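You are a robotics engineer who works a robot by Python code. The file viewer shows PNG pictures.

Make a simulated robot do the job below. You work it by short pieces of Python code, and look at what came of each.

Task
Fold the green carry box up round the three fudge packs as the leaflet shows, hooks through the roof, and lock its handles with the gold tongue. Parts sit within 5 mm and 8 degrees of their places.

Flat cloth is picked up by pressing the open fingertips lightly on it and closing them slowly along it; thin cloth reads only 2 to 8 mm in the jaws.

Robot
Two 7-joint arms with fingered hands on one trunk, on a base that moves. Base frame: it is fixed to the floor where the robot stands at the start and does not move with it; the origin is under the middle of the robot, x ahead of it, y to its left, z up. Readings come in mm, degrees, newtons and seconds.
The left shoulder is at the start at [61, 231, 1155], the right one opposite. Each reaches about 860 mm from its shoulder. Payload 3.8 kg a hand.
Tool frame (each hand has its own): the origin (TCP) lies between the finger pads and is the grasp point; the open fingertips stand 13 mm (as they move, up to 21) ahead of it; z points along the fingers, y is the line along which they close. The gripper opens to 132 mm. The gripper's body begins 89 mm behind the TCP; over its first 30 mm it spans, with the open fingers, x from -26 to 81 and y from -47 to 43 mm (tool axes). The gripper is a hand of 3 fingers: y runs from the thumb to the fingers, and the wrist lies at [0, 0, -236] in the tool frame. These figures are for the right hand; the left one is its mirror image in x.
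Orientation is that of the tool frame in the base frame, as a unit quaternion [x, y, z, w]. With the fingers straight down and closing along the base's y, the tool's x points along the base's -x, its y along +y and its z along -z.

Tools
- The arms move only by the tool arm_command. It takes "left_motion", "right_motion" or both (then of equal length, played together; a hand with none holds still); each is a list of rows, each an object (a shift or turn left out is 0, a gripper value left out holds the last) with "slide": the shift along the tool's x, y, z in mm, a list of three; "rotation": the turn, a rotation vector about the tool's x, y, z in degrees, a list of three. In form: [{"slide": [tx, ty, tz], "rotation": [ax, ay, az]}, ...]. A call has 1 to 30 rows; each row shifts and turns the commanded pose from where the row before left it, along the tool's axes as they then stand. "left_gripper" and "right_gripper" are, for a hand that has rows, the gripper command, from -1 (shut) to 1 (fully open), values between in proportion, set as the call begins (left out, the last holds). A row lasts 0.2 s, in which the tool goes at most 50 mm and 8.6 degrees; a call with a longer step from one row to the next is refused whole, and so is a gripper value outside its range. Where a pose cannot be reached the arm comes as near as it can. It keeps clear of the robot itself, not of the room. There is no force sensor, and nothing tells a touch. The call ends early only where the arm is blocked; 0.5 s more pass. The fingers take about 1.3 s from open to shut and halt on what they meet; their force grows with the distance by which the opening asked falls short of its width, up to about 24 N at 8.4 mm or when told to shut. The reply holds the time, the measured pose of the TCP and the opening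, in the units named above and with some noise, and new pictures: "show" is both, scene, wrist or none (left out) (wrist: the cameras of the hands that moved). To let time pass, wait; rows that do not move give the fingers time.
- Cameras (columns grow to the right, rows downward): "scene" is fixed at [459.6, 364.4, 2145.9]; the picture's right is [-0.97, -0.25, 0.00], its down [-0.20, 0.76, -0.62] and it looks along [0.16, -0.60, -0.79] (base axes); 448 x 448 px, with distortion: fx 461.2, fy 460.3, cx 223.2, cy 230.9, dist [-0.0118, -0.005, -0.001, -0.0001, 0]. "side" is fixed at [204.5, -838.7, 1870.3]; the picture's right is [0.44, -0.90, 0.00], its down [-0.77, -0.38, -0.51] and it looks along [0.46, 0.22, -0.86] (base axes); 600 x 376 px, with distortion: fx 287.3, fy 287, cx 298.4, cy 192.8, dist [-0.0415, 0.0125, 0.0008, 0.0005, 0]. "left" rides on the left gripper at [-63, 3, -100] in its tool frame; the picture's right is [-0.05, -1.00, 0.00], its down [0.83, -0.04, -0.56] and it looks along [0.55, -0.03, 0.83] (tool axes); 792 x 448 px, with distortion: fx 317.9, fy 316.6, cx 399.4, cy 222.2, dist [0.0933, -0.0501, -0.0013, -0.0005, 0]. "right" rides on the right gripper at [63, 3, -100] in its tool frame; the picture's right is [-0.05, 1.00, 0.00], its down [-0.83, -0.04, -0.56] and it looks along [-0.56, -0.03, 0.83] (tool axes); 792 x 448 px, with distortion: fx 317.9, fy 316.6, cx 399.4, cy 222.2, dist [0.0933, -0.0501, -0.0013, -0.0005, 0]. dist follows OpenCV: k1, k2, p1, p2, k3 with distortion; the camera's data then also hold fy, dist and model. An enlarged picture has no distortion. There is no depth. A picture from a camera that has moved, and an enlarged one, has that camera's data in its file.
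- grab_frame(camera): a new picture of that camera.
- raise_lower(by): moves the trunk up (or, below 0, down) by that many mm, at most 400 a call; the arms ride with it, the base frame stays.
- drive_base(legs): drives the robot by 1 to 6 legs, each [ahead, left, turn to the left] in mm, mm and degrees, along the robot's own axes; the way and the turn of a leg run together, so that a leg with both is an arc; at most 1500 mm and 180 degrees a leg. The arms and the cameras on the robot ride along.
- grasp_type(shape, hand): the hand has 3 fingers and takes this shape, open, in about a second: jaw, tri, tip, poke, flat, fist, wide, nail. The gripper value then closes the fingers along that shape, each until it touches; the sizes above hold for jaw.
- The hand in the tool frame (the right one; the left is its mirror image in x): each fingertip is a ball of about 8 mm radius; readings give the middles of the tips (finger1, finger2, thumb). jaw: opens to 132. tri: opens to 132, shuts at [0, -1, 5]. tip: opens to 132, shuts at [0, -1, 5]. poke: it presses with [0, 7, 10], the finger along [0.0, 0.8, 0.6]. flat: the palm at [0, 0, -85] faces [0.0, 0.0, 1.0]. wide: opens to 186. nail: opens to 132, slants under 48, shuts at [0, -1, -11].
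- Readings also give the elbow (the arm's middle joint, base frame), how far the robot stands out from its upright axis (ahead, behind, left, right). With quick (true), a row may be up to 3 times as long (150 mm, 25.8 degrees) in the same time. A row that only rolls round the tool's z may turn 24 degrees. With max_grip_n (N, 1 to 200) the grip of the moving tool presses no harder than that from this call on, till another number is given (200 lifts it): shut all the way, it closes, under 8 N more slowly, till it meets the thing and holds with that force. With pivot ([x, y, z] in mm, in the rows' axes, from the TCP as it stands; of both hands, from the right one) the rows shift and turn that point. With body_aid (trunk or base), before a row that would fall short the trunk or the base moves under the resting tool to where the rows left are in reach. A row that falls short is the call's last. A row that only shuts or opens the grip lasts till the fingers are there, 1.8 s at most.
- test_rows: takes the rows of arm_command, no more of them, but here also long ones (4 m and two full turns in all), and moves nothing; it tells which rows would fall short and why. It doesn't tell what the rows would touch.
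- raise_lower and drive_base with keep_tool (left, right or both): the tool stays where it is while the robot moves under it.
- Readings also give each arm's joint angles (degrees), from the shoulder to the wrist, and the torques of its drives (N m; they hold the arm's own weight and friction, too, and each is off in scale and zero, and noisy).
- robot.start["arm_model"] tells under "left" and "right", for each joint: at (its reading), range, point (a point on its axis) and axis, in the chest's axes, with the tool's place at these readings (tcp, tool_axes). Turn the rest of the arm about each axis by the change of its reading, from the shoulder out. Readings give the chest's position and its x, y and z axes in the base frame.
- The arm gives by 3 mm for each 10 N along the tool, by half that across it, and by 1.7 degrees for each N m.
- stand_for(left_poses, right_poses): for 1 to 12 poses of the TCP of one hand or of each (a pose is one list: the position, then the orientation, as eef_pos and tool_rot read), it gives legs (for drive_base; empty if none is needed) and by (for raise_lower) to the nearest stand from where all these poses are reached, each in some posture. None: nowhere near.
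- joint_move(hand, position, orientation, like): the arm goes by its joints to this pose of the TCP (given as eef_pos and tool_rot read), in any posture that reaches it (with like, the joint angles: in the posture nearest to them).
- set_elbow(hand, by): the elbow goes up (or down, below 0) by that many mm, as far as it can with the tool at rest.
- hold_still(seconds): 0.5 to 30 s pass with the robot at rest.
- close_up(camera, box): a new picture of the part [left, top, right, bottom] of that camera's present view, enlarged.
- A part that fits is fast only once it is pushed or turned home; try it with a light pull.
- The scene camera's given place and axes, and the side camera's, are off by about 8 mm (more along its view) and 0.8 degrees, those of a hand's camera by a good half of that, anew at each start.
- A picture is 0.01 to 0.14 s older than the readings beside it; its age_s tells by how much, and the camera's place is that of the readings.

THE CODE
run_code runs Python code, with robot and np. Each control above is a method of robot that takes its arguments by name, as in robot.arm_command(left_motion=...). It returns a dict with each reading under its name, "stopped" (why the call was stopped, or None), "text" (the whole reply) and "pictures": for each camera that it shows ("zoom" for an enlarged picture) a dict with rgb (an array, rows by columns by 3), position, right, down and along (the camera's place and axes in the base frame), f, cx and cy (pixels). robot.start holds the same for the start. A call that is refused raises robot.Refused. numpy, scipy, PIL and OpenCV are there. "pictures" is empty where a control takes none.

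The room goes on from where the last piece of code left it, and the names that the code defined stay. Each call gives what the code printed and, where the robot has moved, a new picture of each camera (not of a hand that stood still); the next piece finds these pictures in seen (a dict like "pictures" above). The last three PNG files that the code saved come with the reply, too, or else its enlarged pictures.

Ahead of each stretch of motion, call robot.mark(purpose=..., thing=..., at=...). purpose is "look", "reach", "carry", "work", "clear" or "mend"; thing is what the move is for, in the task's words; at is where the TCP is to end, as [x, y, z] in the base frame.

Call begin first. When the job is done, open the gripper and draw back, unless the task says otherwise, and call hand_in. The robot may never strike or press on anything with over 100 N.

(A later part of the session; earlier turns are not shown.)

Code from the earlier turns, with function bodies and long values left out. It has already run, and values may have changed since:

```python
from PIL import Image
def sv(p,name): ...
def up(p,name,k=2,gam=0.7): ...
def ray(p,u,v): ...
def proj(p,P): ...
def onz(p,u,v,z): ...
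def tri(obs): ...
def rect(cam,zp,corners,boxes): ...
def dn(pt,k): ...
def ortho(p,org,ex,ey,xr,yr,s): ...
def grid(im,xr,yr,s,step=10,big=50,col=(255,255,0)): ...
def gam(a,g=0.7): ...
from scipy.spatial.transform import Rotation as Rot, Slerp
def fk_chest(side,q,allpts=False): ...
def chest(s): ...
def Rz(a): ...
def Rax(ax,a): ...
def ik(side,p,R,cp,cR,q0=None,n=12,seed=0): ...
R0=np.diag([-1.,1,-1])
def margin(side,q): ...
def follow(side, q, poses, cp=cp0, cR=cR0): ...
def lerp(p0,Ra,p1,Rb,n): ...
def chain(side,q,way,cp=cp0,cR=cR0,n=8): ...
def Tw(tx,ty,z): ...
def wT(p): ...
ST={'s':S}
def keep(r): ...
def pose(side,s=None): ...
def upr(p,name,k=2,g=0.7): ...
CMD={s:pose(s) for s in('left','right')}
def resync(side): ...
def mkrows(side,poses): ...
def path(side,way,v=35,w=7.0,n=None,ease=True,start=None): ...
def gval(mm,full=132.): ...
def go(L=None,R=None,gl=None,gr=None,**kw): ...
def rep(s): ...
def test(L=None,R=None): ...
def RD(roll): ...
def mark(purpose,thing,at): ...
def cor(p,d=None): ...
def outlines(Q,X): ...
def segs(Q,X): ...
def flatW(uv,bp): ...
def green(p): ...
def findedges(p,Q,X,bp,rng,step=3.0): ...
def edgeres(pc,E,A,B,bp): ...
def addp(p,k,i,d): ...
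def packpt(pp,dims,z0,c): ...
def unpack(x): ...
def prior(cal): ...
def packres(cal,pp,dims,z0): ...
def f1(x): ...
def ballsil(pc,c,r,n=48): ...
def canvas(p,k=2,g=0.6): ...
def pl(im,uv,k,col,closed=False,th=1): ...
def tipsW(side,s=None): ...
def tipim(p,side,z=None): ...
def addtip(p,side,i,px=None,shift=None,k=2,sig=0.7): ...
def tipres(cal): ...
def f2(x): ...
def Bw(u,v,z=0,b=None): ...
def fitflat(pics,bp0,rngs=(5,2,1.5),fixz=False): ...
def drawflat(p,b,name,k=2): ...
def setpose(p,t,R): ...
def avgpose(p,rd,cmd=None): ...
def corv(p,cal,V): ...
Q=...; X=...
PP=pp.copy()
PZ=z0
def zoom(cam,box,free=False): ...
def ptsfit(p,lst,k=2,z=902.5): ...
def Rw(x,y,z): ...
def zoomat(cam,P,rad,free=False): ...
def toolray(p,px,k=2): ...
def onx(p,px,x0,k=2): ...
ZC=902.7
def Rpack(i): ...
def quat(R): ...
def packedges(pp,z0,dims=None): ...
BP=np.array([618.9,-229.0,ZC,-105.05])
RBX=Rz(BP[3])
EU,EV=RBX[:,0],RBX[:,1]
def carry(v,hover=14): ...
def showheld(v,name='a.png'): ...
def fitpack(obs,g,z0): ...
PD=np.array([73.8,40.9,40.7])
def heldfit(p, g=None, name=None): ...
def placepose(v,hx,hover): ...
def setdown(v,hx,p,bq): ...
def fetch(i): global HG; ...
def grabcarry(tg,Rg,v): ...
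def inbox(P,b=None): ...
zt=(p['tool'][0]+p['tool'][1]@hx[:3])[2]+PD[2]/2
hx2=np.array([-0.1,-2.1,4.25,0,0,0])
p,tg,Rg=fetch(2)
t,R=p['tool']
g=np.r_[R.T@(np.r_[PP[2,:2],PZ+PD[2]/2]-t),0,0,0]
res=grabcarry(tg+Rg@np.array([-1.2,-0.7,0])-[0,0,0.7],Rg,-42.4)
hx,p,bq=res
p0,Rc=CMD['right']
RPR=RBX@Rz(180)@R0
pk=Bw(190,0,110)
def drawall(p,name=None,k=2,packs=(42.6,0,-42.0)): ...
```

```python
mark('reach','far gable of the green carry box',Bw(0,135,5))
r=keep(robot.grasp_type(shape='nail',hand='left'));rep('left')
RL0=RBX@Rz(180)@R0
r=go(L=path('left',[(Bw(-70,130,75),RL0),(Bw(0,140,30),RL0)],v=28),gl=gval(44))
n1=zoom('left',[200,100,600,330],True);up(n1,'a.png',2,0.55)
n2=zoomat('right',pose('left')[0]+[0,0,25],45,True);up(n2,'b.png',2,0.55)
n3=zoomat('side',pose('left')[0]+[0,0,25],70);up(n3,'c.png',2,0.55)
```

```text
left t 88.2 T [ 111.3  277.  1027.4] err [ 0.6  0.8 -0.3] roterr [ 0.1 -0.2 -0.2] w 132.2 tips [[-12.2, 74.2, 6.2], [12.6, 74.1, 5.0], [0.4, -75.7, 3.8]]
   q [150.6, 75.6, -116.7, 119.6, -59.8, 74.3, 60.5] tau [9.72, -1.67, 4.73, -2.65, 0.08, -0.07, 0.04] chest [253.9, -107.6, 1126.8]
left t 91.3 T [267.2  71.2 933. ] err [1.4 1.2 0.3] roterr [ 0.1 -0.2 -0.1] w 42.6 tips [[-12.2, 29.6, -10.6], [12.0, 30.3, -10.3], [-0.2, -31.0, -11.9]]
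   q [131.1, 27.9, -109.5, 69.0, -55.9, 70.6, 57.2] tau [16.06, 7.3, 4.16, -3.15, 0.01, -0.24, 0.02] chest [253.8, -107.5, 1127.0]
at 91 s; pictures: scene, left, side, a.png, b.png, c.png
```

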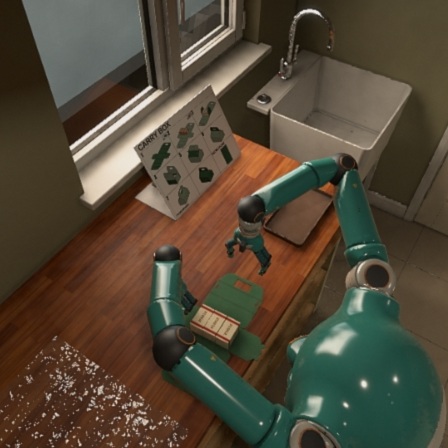

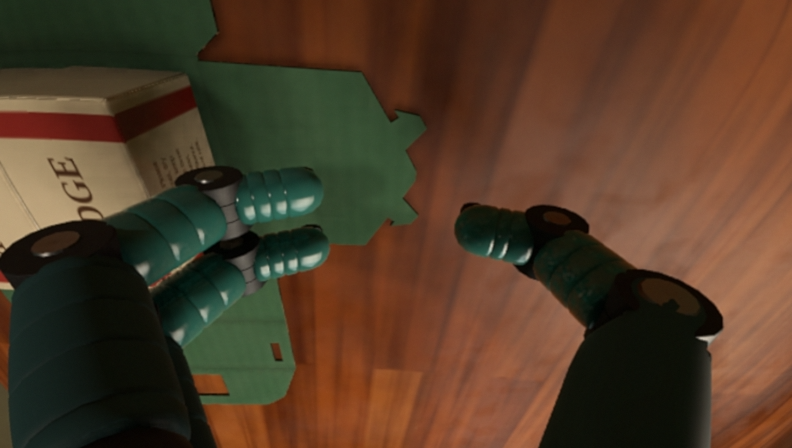

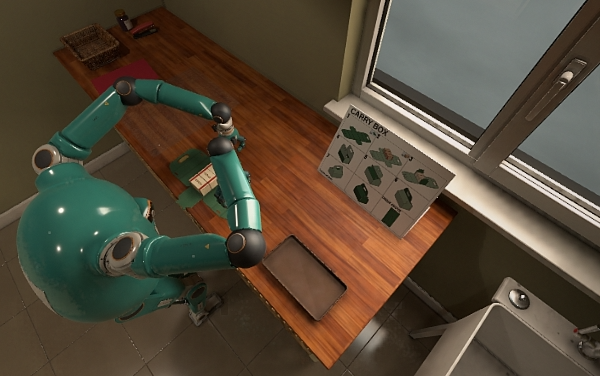

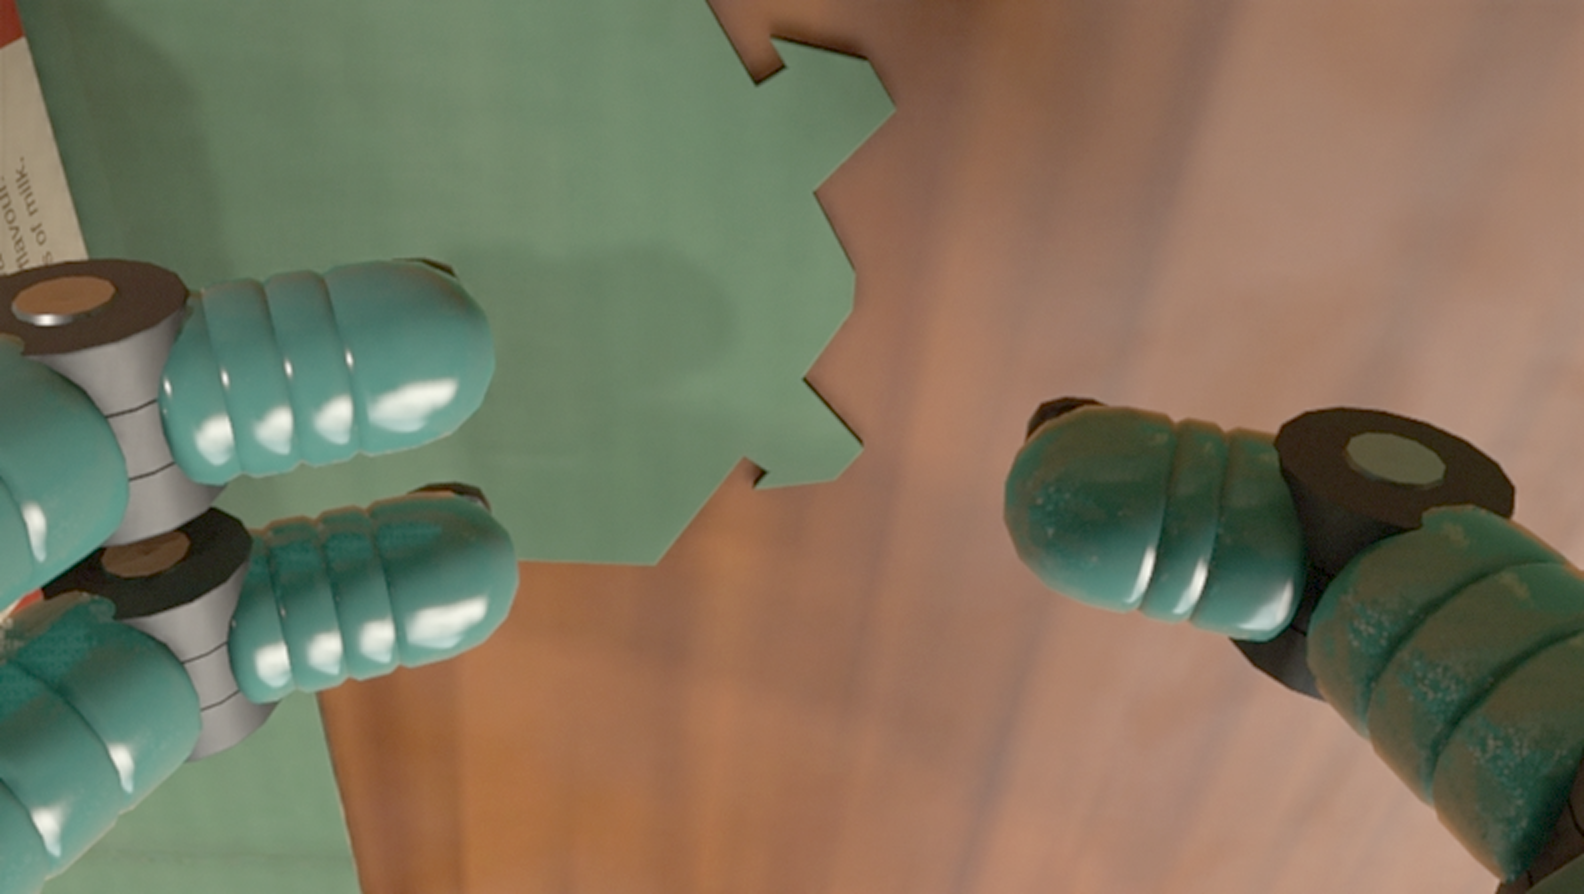

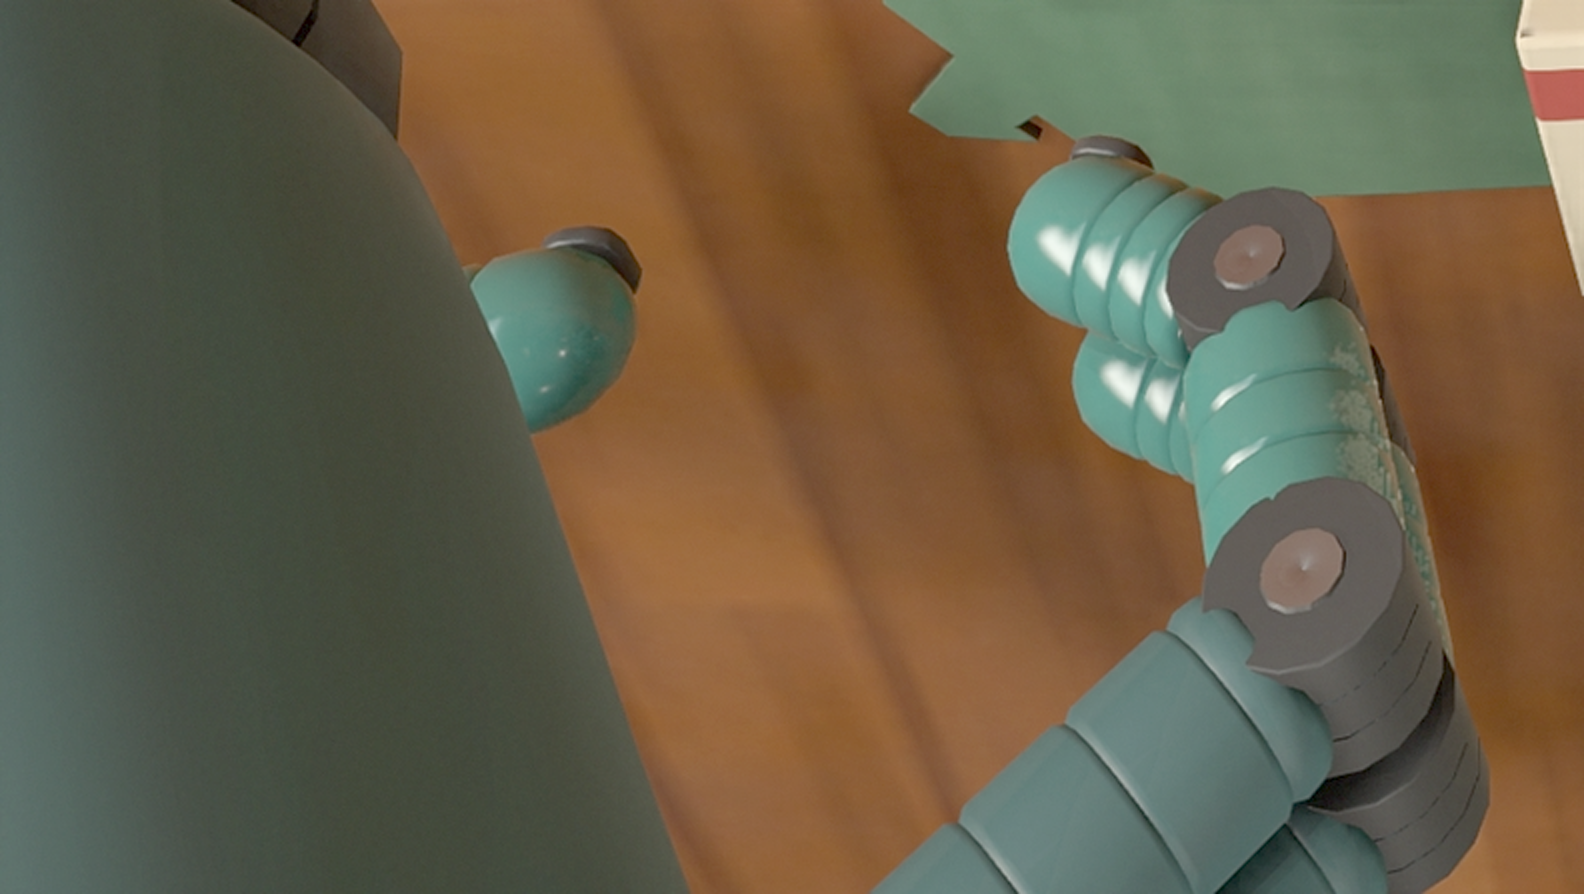

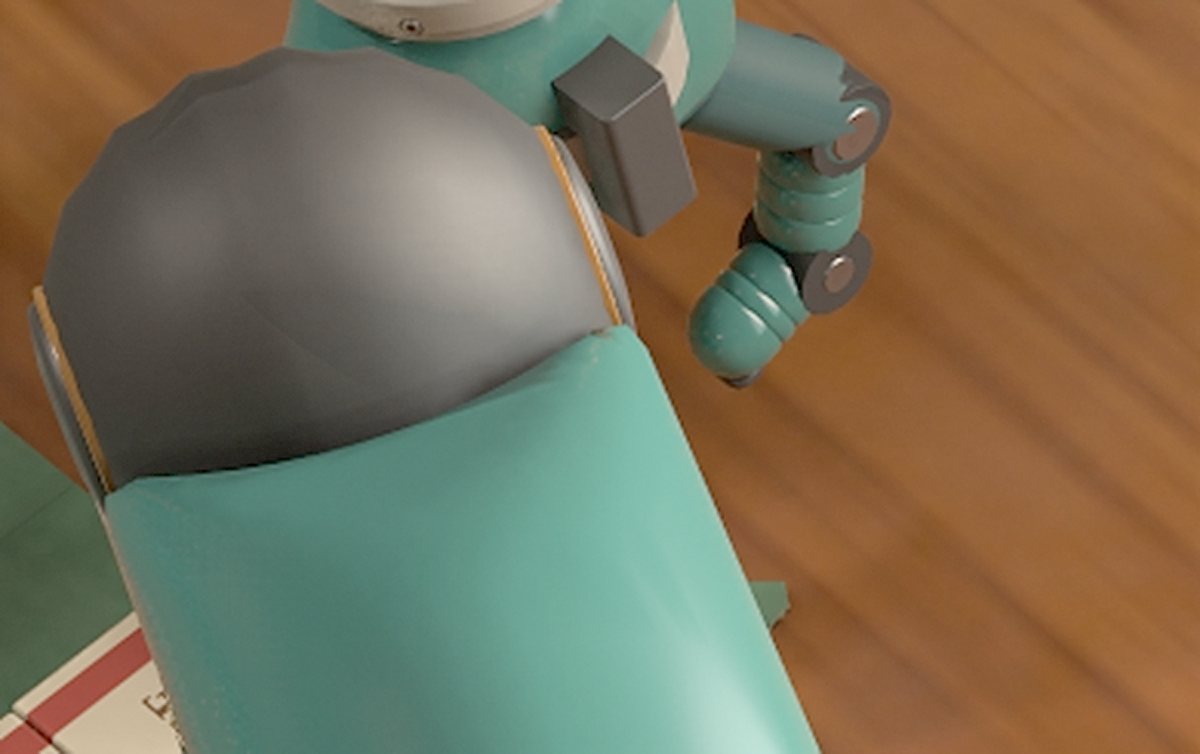

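```python
tL,RL=n1['tool']
def onxT(p,px,x0,tool,k=2):
    o,d=ray(cor(p),*dn(px,k));t,R=tool;o=R.T@(o-t);d=R.T@d;return (o+d*(x0-o[0])/d[0]).round(1)
print('dip',onx(n1,(1396,458),-8.5),onxT(n3,(838,272),8.5,n1['tool']),'pip',onxT(n3,(855,133),9.5,n1['tool']))
print('f dip',onx(n1,(62,298),-20.5),onxT(n2,(1248,256),20.5,n1['tool']),'pip',onxT(n2,(1301,569),21.5,n1['tool']))
n4=zoom('left',[445,192,505,226],True);n5=zoomat('right',tipsW('left')[2]-[0,0,5],14,True);n6=zoomat('scene',tipsW('left')[0]+[0,0,5],40)
def tipover(p,side,k=2,g=0.45):
    im=canvas(p,k,g)
    for c in tipsW(side): pl(im,ballsil(cor(p),c,8),k,(255,0,255))
    return im
Image.fromarray(tipover(n4,'left')).save('a.png');Image.fromarray(tipover(n5,'left')).save('b.png');Image.fromarray(tipover(n6,'left',3)).save('c.png')
```

```text
dip [ -8.5  -52.28 -16.04] [  8.5 -51.3 -18.1] pip [  9.5 -62.  -49.5]
f dip [-20.5   49.81 -21.03] [ 20.5  50.1 -20.9] pip [ 21.5  62.8 -52.6]
at 91 s; pictures: a.png, b.png, c.png
```

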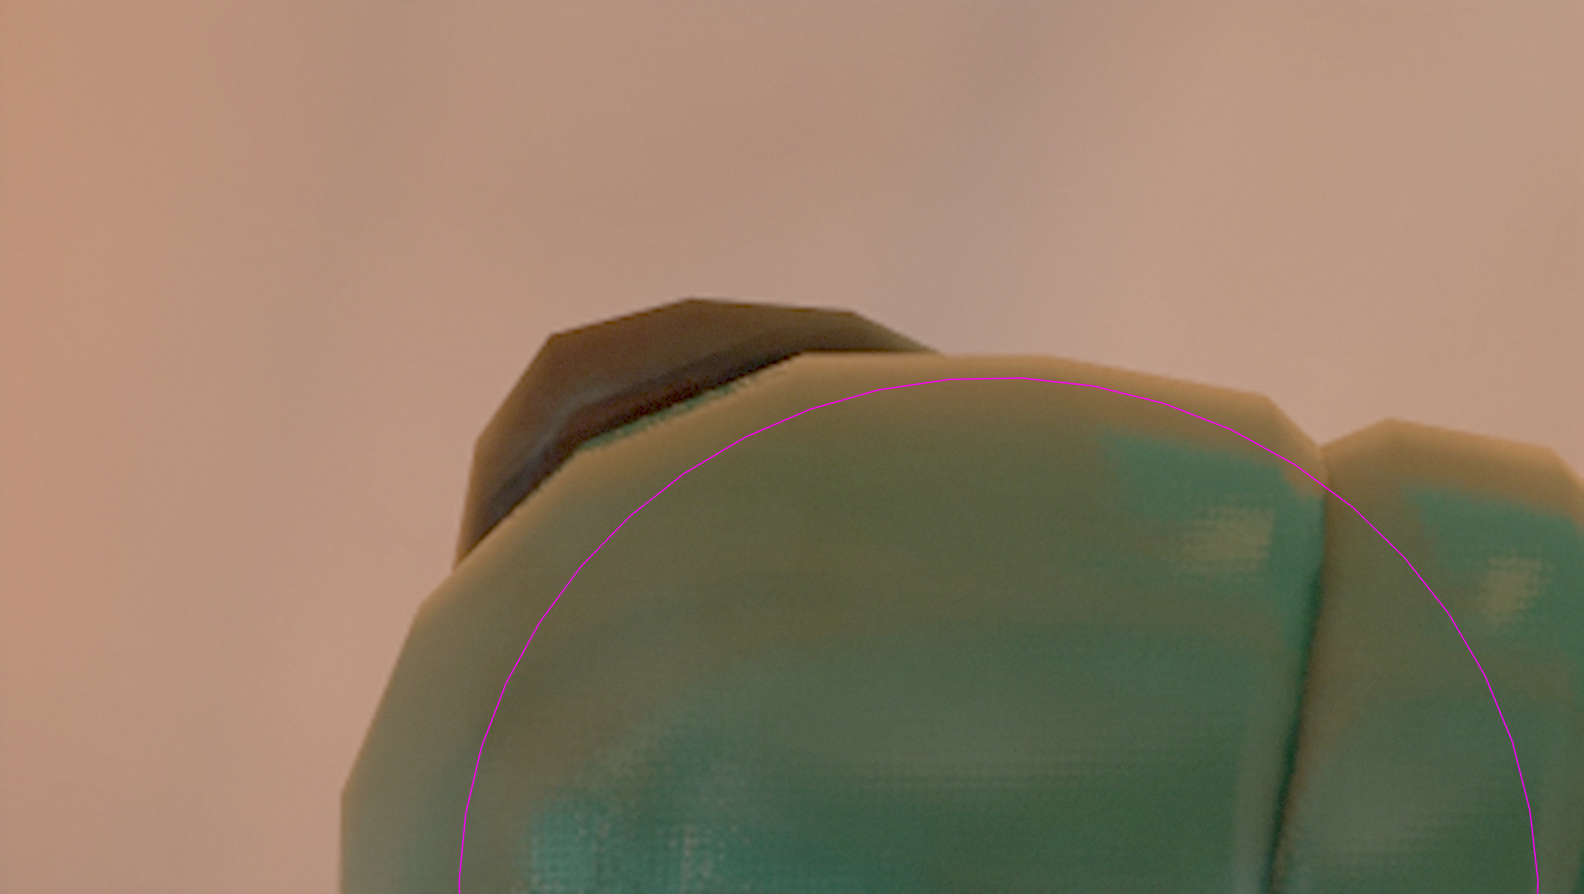

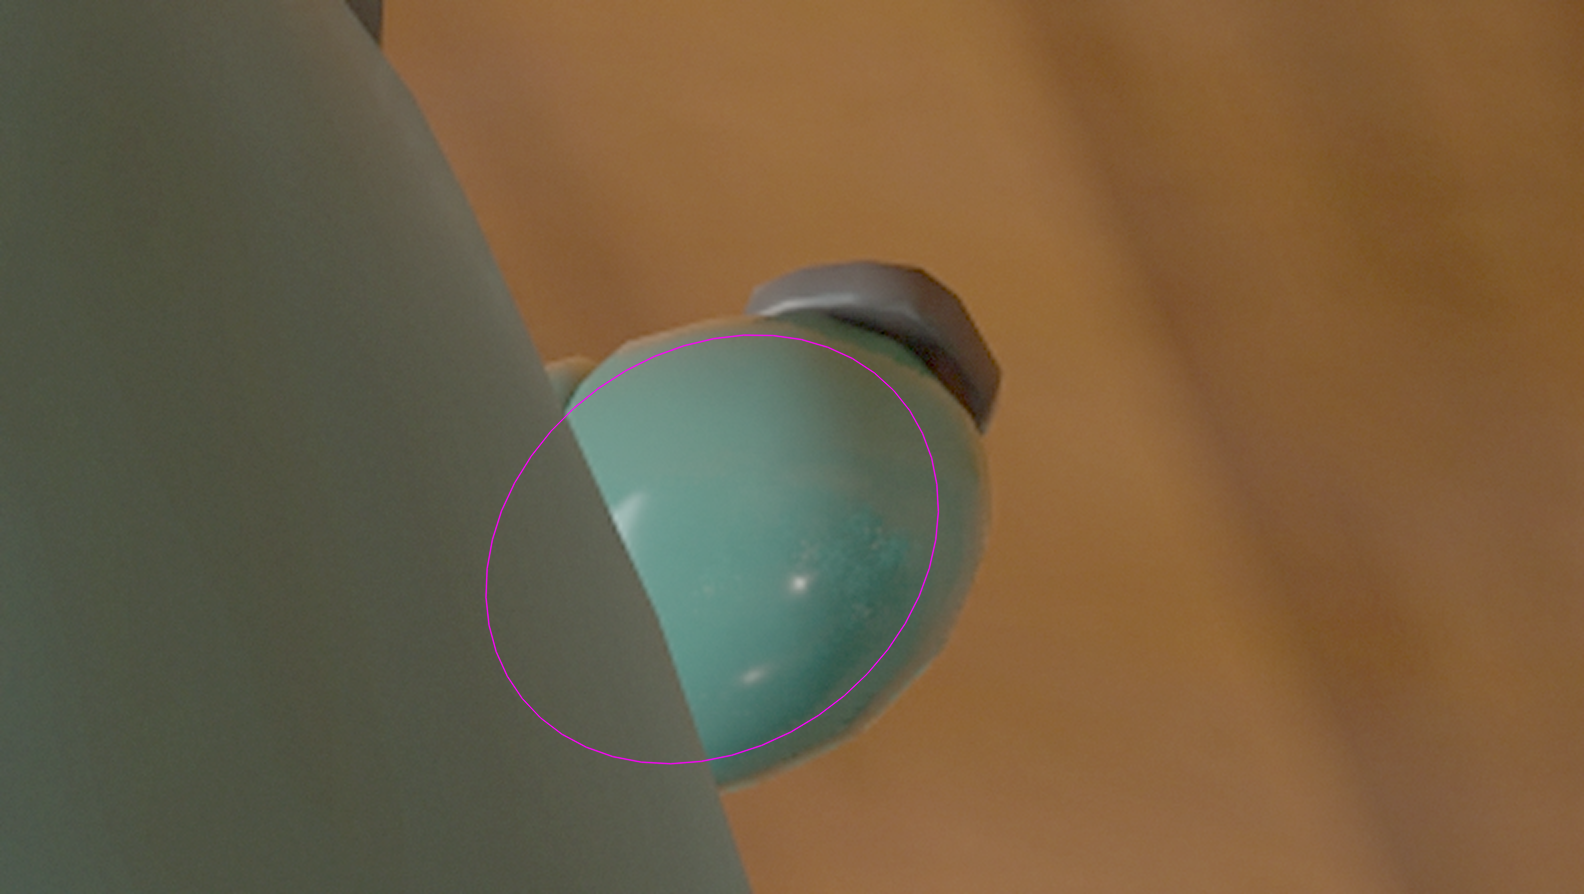

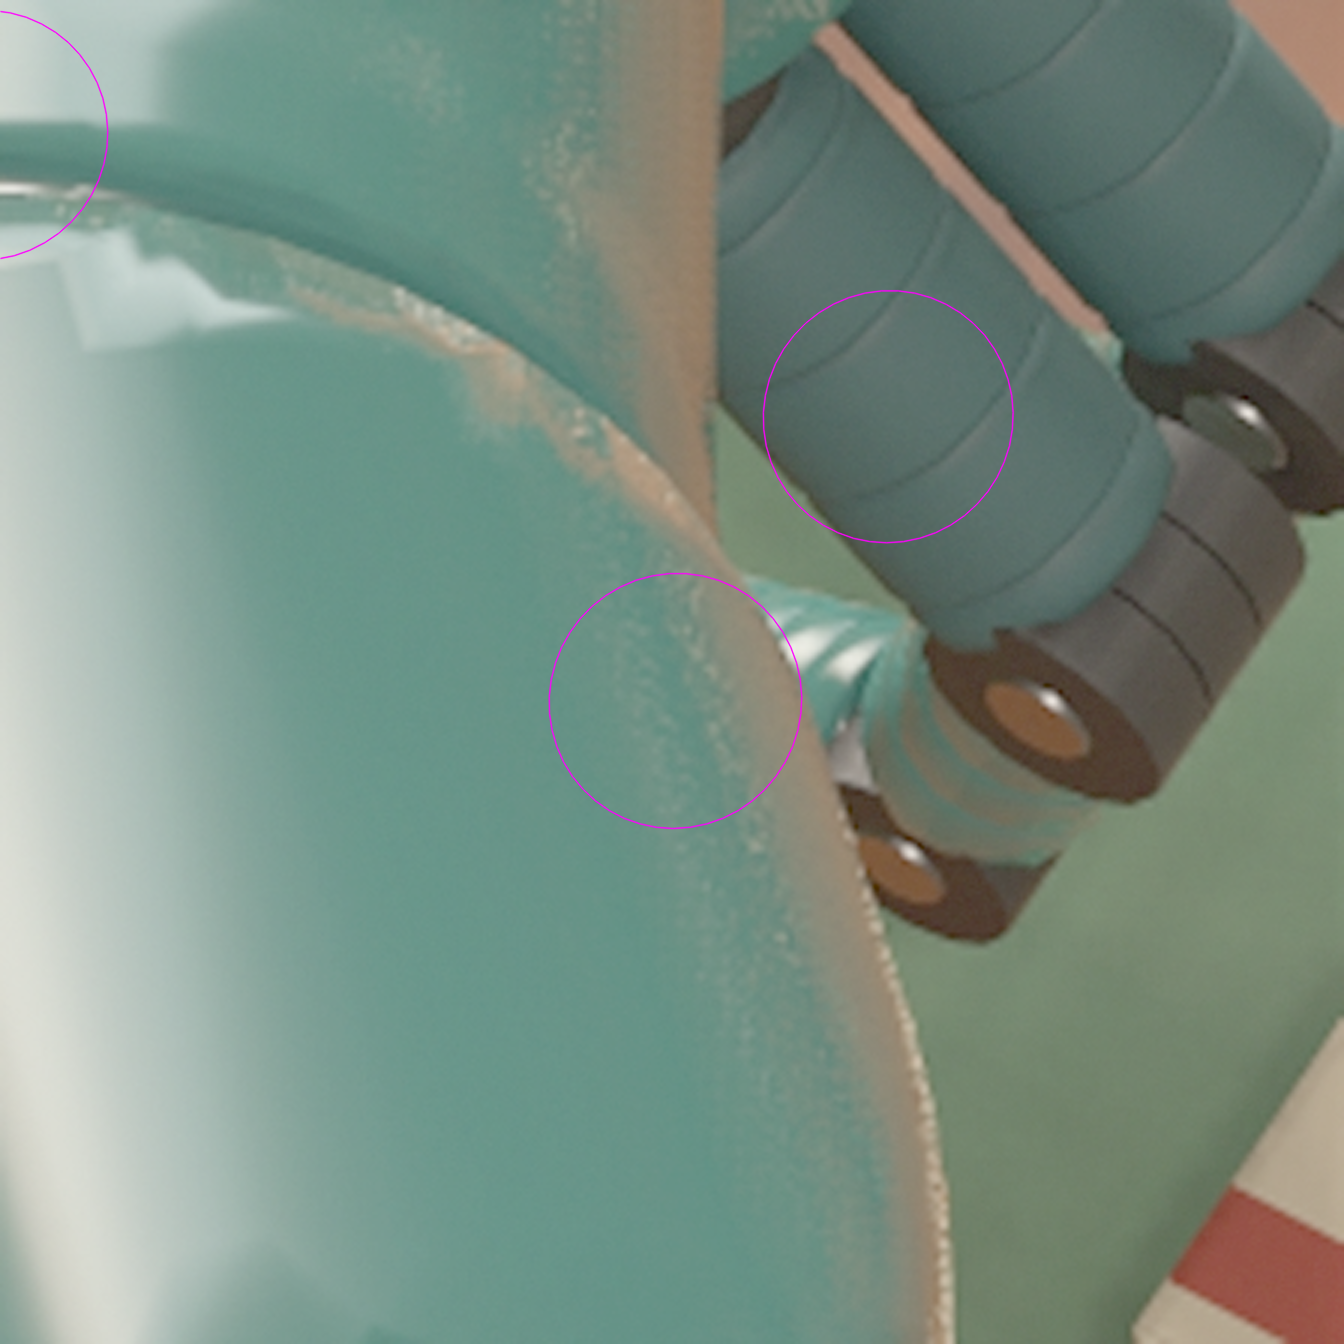

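```python
for px in((850,312),(690,297),(552,335),(475,443)): print('L',px,[onxT(n4,px,x0,n1['tool']).tolist() for x0 in(-6.5,-5,-3)])
for px in((755,287),(810,266),(865,260),(920,268),(957,297),(1001,377)): print('R',px,[onxT(n5,px,x0,n1['tool']).tolist() for x0 in(6.5,5,3,0,-3)])
print('ball centre',[onxT(n4,(925,880),0,n1['tool']),onxT(n5,(750,555),0,n1['tool'])])
```

```text
L (850, 312) [[-6.5, -30.0, -4.9], [-5.0, -30.8, -2.3], [-3.0, -31.9, 1.2]]
L (690, 297) [[-6.5, -27.5, -4.6], [-5.0, -28.2, -2.0], [-3.0, -29.2, 1.5]]
L (552, 335) [[-6.5, -25.1, -6.0], [-5.0, -25.7, -3.4], [-3.0, -26.6, 0.0]]
L (475, 443) [[-6.5, -23.3, -9.4], [-5.0, -23.9, -6.9], [-3.0, -24.8, -3.5]]
R (755, 287) [[6.5, -30.8, -5.1], [5.0, -31.8, -4.0], [3.0, -33.2, -2.6], [0.0, -35.4, -0.4], [-3.0, -37.5, 1.8]]
R (810, 266) [[6.5, -28.9, -4.3], [5.0, -29.9, -3.2], [3.0, -31.3, -1.7], [0.0, -33.4, 0.5], [-3.0, -35.6, 2.7]]
R (865, 260) [[6.5, -26.7, -4.1], [5.0, -27.7, -3.0], [3.0, -29.1, -1.5], [0.0, -31.2, 0.7], [-3.0, -33.3, 2.9]]
R (920, 268) [[6.5, -24.1, -4.6], [5.0, -25.2, -3.5], [3.0, -26.5, -2.0], [0.0, -28.6, 0.2], [-3.0, -30.7, 2.4]]
R (957, 297) [[6.5, -22.0, -6.0], [5.0, -23.0, -4.9], [3.0, -24.3, -3.5], [0.0, -26.4, -1.3], [-3.0, -28.4, 0.9]]
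R (1001, 377) [[6.5, -18.5, -9.9], [5.0, -19.5, -8.8], [3.0, -20.8, -7.4], [0.0, -22.8, -5.2], [-3.0, -24.8, -3.1]]
ball centre [array([  0. , -31.1, -11.1]), array([ -0. , -29.7, -13. ])]
at 91 s; pictures: none, as the robot has not moved
```

```python
NT=np.array([0,-21.8,-2.7])   # thumb nail edge at opening 38
RN=RL0@Rax([1,0,0],-7)
def at_(pt,R,P): return (np.asarray(P)-R@pt,R)
mark('reach','far gable of the green carry box',at_(NT,RN,Bw(0,155,-1.6))[0])
r=go(L=path('left',[at_(NT,RN,Bw(0,155.5,8)),at_(NT,RN,Bw(0,155,-2.6))],v=7),gl=gval(38))
def nailview(side,idx=2,other=True):
    c=tipsW(side)[idx]
    a=zoomat(side,c,22);o='right' if side=='left' else 'left'
    Image.fromarray(drawall(a,packs=())).save('a.png')
    b=zoomat(o,c,22,True)
    if b is not None: Image.fromarray(drawall(b,packs=())).save('b.png')
    return a,b
na,nb=nailview('left')
print('thumb in box',inbox(tipsW('left')[2]))
```

```text
left t 92.9 T [261.   70.6 899.3] err [ 2.2  1.1 -0.8] roterr [0.1 0.  0.1] w 37.7 tips [[-12.2, 27.2, -9.9], [11.6, 26.8, -9.8], [0.3, -28.0, -11.9]]
   q [125.6, 24.4, -108.3, 61.0, -52.7, 75.3, 52.1] tau [15.84, 6.42, 3.31, -1.89, 0.27, -0.07, -0.05] chest [253.8, -107.5, 1127.0]
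thumb in box [ -0.73 164.54   4.98]
at 93 s; pictures: scene, left, side, a.png, b.png
```

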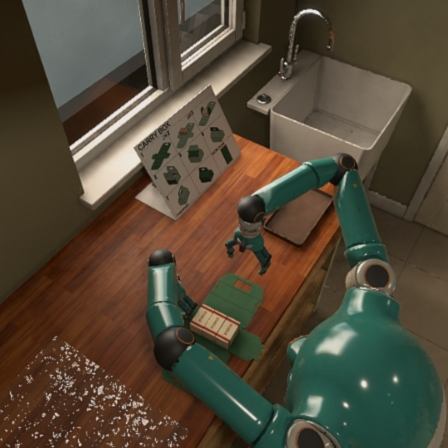

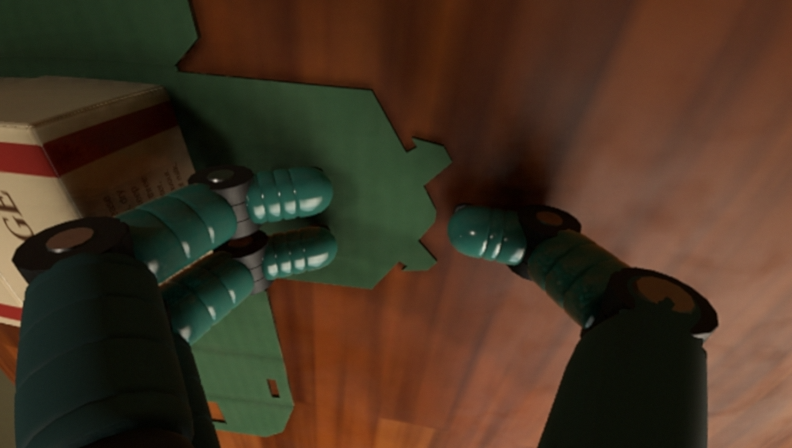

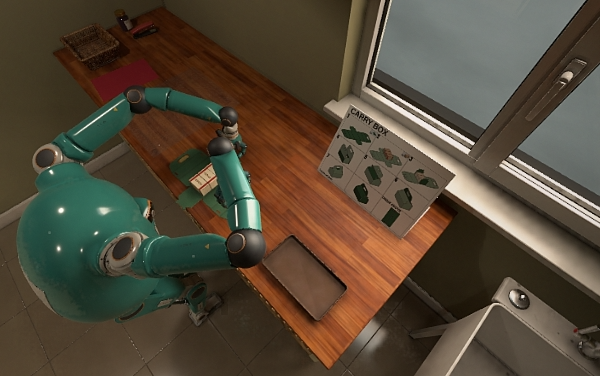

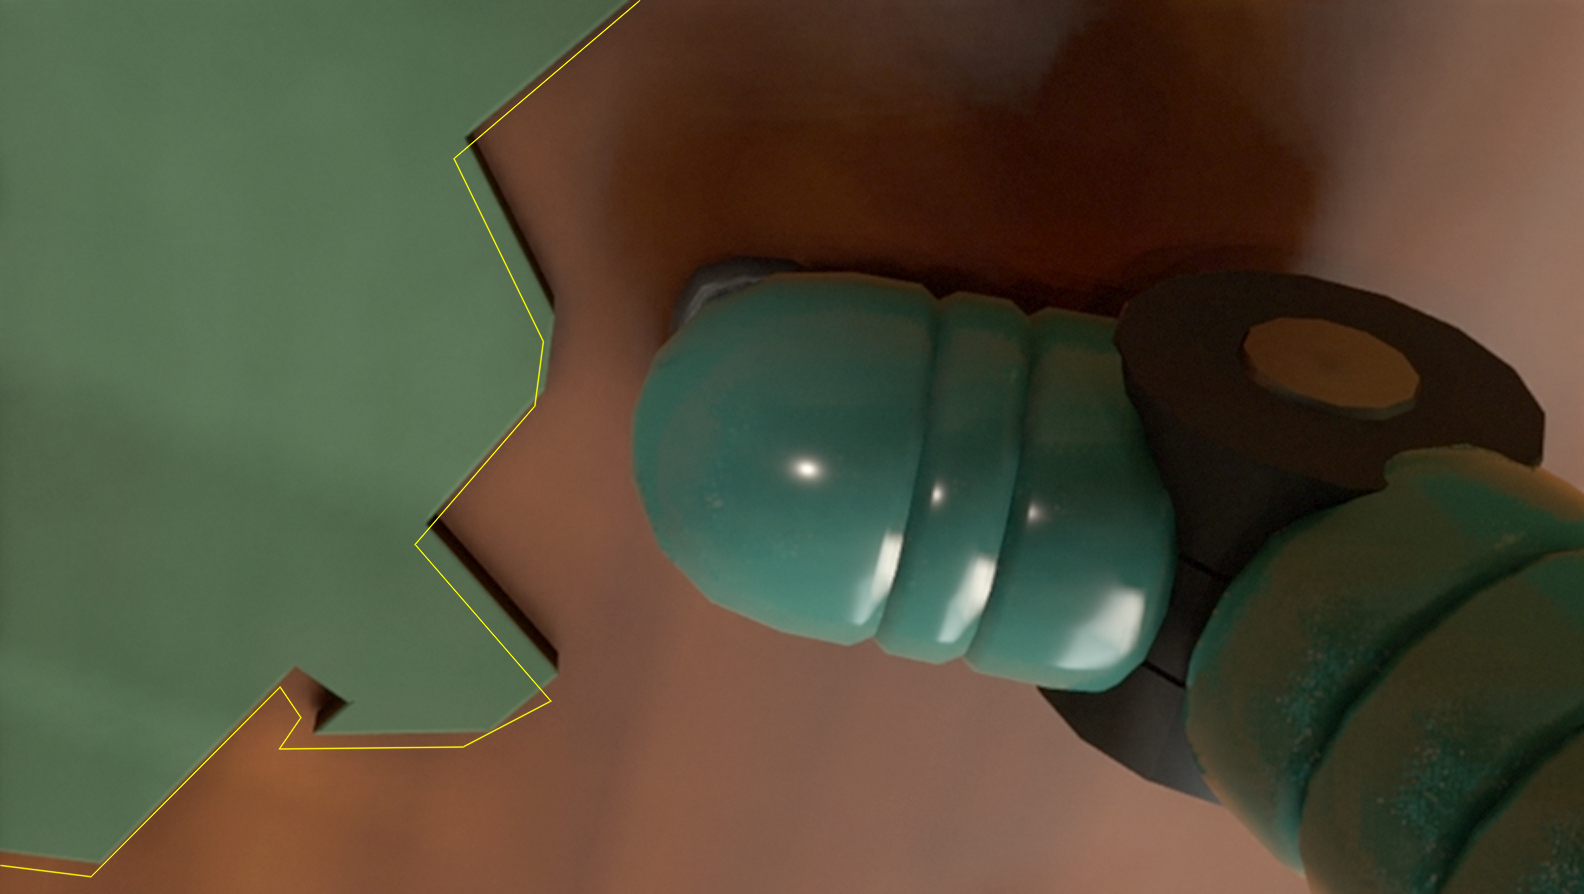

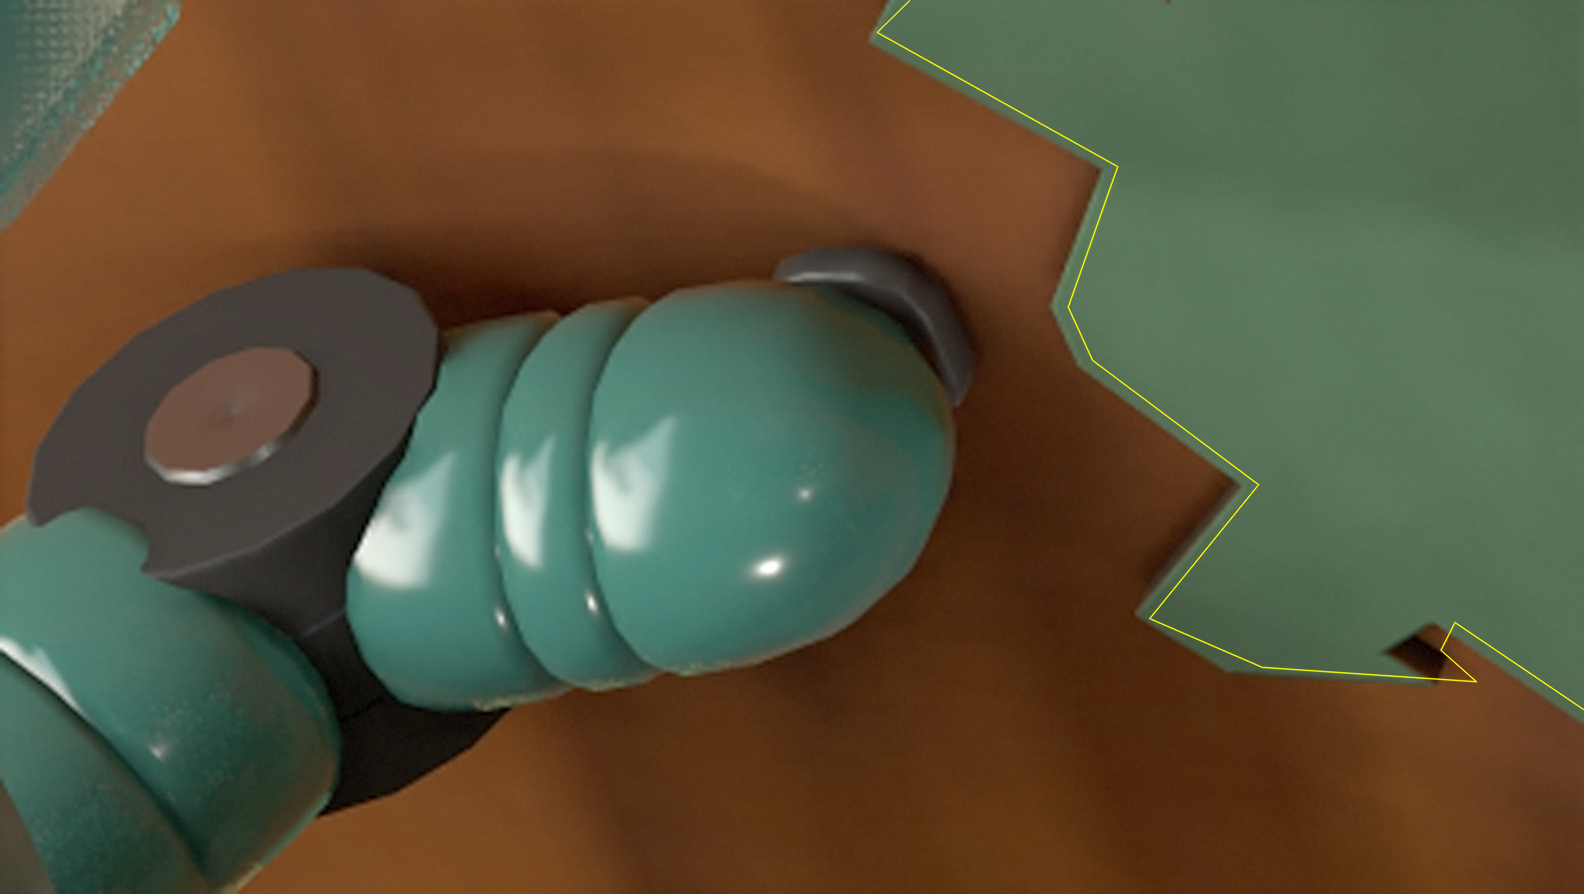

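```python
def onu(p,px,u0,k=2,b=None):
    b=BP if b is None else b
    o,d=ray(cor(p),*dn(px,k));o=inbox(o,b);d=d@Rz(b[3]);return (o+d*(u0-o[0])/d[0]).round(2)
def onzb(p,px,z,k=2): return inbox(onz(cor(p),*dn(px,k),ZC+z)).round(2)
print('apex L',onzb(na,(554,318),0),onzb(na,(545,392),0),'R',onzb(nb,(1051,305),0),onzb(nb,(1080,366),0))
for u0 in(-1.5,-0.7,0): print('dip',onu(na,(1331,363),u0-9),onu(nb,(232,412),u0+9),'ball',onu(na,(808,455),u0),onu(nb,(765,478),u0))
print('nail L',[onzb(na,px,-1.6).tolist() for px in((800,262),(745,257),(700,268),(675,305))]);print('nail R',[onzb(nb,px,-1.6).tolist() for px in((830,248),(880,250),(925,268),(955,305),(975,355))])
print([inbox(x).round(1) for x in tipsW('left')])
```

```text
apex L [ -3.44 150.93   0.  ] [  1.09 150.98   0.  ] R [  2.17 151.31   0.  ] [ -2.41 151.26   0.  ]
dip [-10.5  185.17   8.4 ] [  7.5  186.28   8.83] ball [ -1.5  163.59   6.98] [ -1.5  164.15   6.77]
dip [ -9.7  185.76   7.03] [  8.3  185.65   9.51] ball [ -0.7  163.82   5.79] [ -0.7  163.62   7.43]
dip [ -9.   186.28   5.83] [  9.   185.11  10.09] ball [  0.   164.01   4.76] [  0.   163.16   8.  ]
nail L [[-7.25, 162.77, -1.6], [-7.21, 160.04, -1.6], [-6.31, 157.93, -1.6], [-4.0, 157.0, -1.6]]
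nail R [[5.19, 162.04, -1.6], [4.88, 159.63, -1.6], [3.43, 157.84, -1.6], [0.62, 157.22, -1.6], [-3.14, 157.4, -1.6]]
[array([-13.1, 109.5,   9.8]), array([ 10.7, 109.9,   9.6]), array([ -0.7, 164.5,   5. ])]
at 93 s; pictures: none, as the robot has not moved
```

```python
p0,Rc=CMD['left']
mark('work','far gable of the green carry box',p0-8.5*EV)
r=go(L=path('left',[(p0-8.5*EV,Rc)],n=4))
na,nb=nailview('left')
print('thumb in box',inbox(tipsW('left')[2]))
bR=zoom('right',[280,90,520,290],True);bq=fitflat([bR],BP,fixz=True);print(inbox(bq[:3]))
```

```text
left t 94.2 T [253.   70.4 901.2] err [2.6 1.5 1.1] roterr [ 0.  -0.2  0.1] w 37.9 tips [[-12.2, 27.2, -9.9], [11.6, 26.8, -9.8], [0.2, -28.6, -11.6]]
   q [127.4, 25.5, -109.9, 64.5, -51.6, 73.3, 53.5] tau [14.24, 6.53, 3.25, -1.24, 0.65, 0.44, -0.03] chest [255.4, -107.3, 1126.4]
thumb in box [ -1.12 157.     6.64]
fit [ 618.39 -229.54  902.7  -105.01] T [125.82  59.67 902.7 ] n [262] rms 0.54
[ 0.65 -0.35 -0.  ]
at 94 s; pictures: scene, left, side, a.png, b.png
```

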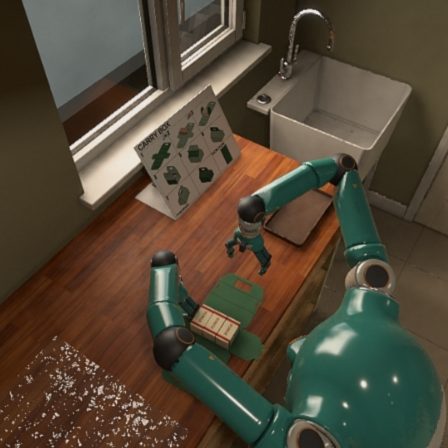

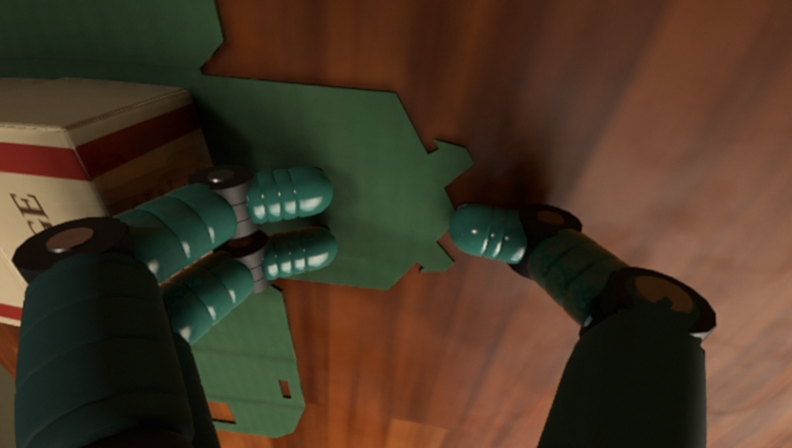

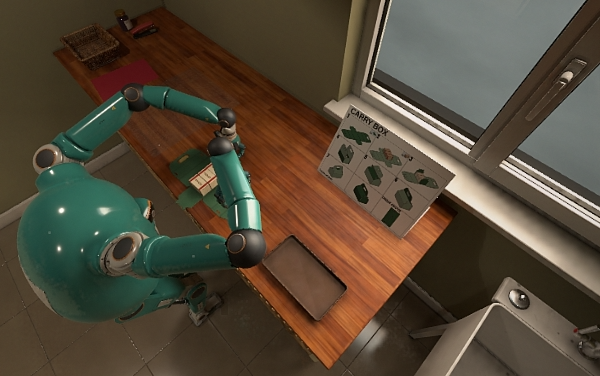

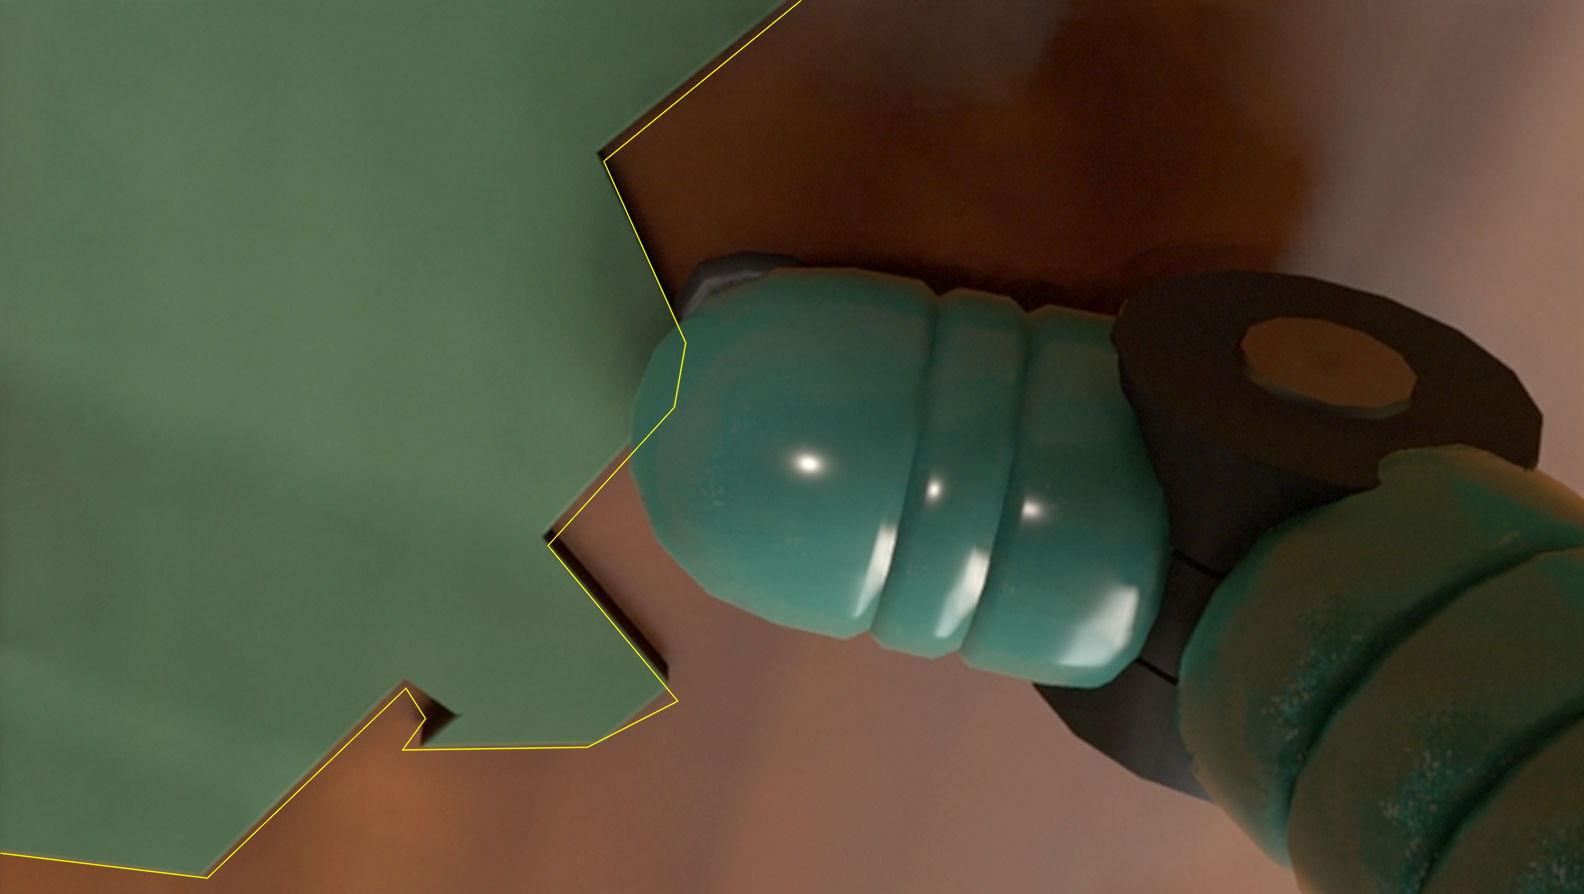

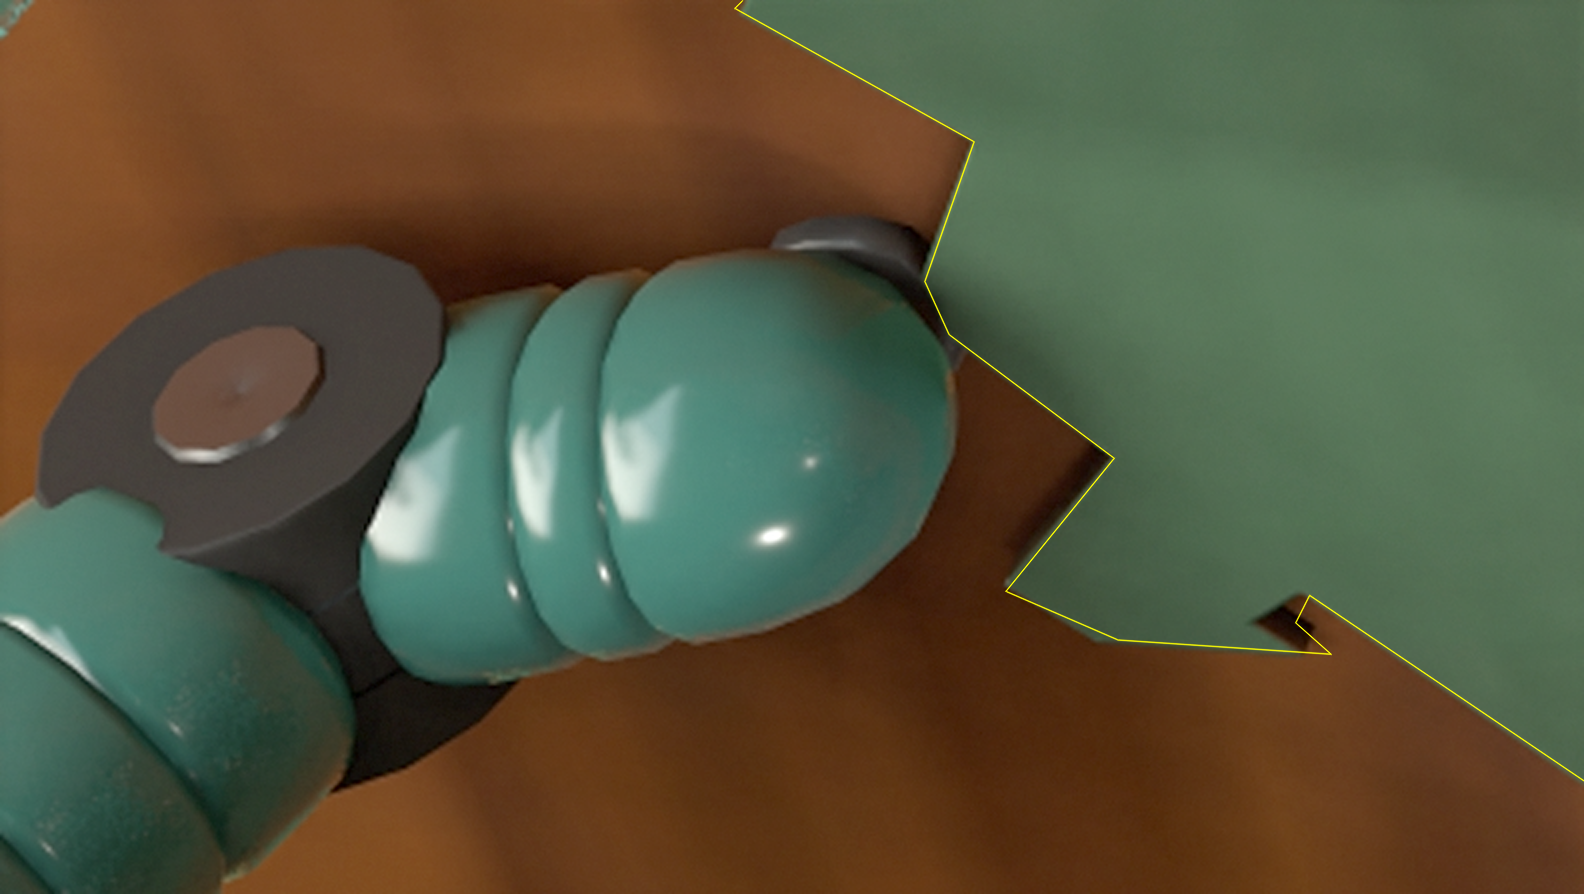

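```python
p0,Rc=CMD['left']
seq=[(p0-1.0*EV,Rc),(p0-1.6*EV+[0,0,2.5],Rc),(p0-2.2*EV+[0,0,6],Rc),(p0-2.9*EV+[0,0,10],Rc),(p0-3.7*EV+[0,0,14],Rc)]
mark('work','far gable of the green carry box',seq[-1][0])
r=go(L=seq)
na,nb=nailview('left')
print('thumb in box',inbox(tipsW('left')[2]))
bR=zoom('right',[280,90,520,290],True);bq=fitflat([bR],BP,fixz=True);print(inbox(bq[:3]))
```

```text
left t 95.7 T [246.3  71.1 913.2] err [-0.4  2.5 -0.9] roterr [0.3 0.  0.1] w 37.6 tips [[-12.2, 27.2, -9.9], [11.6, 26.8, -9.8], [0.7, -26.2, -12.0]]
   q [128.7, 26.4, -109.4, 65.9, -51.1, 74.3, 54.1] tau [16.02, 7.42, 4.04, -3.59, 0.09, 0.0, -0.01] chest [255.3, -107.3, 1126.4]
thumb in box [ -1.78 148.05  19.22]
fit [ 612.99 -228.01  902.7  -104.98] T [120.21  59.36 902.7 ] n [245] rms 0.56
[ 0.58 -5.97 -0.  ]
at 96 s; pictures: scene, left, side, a.png, b.png
```

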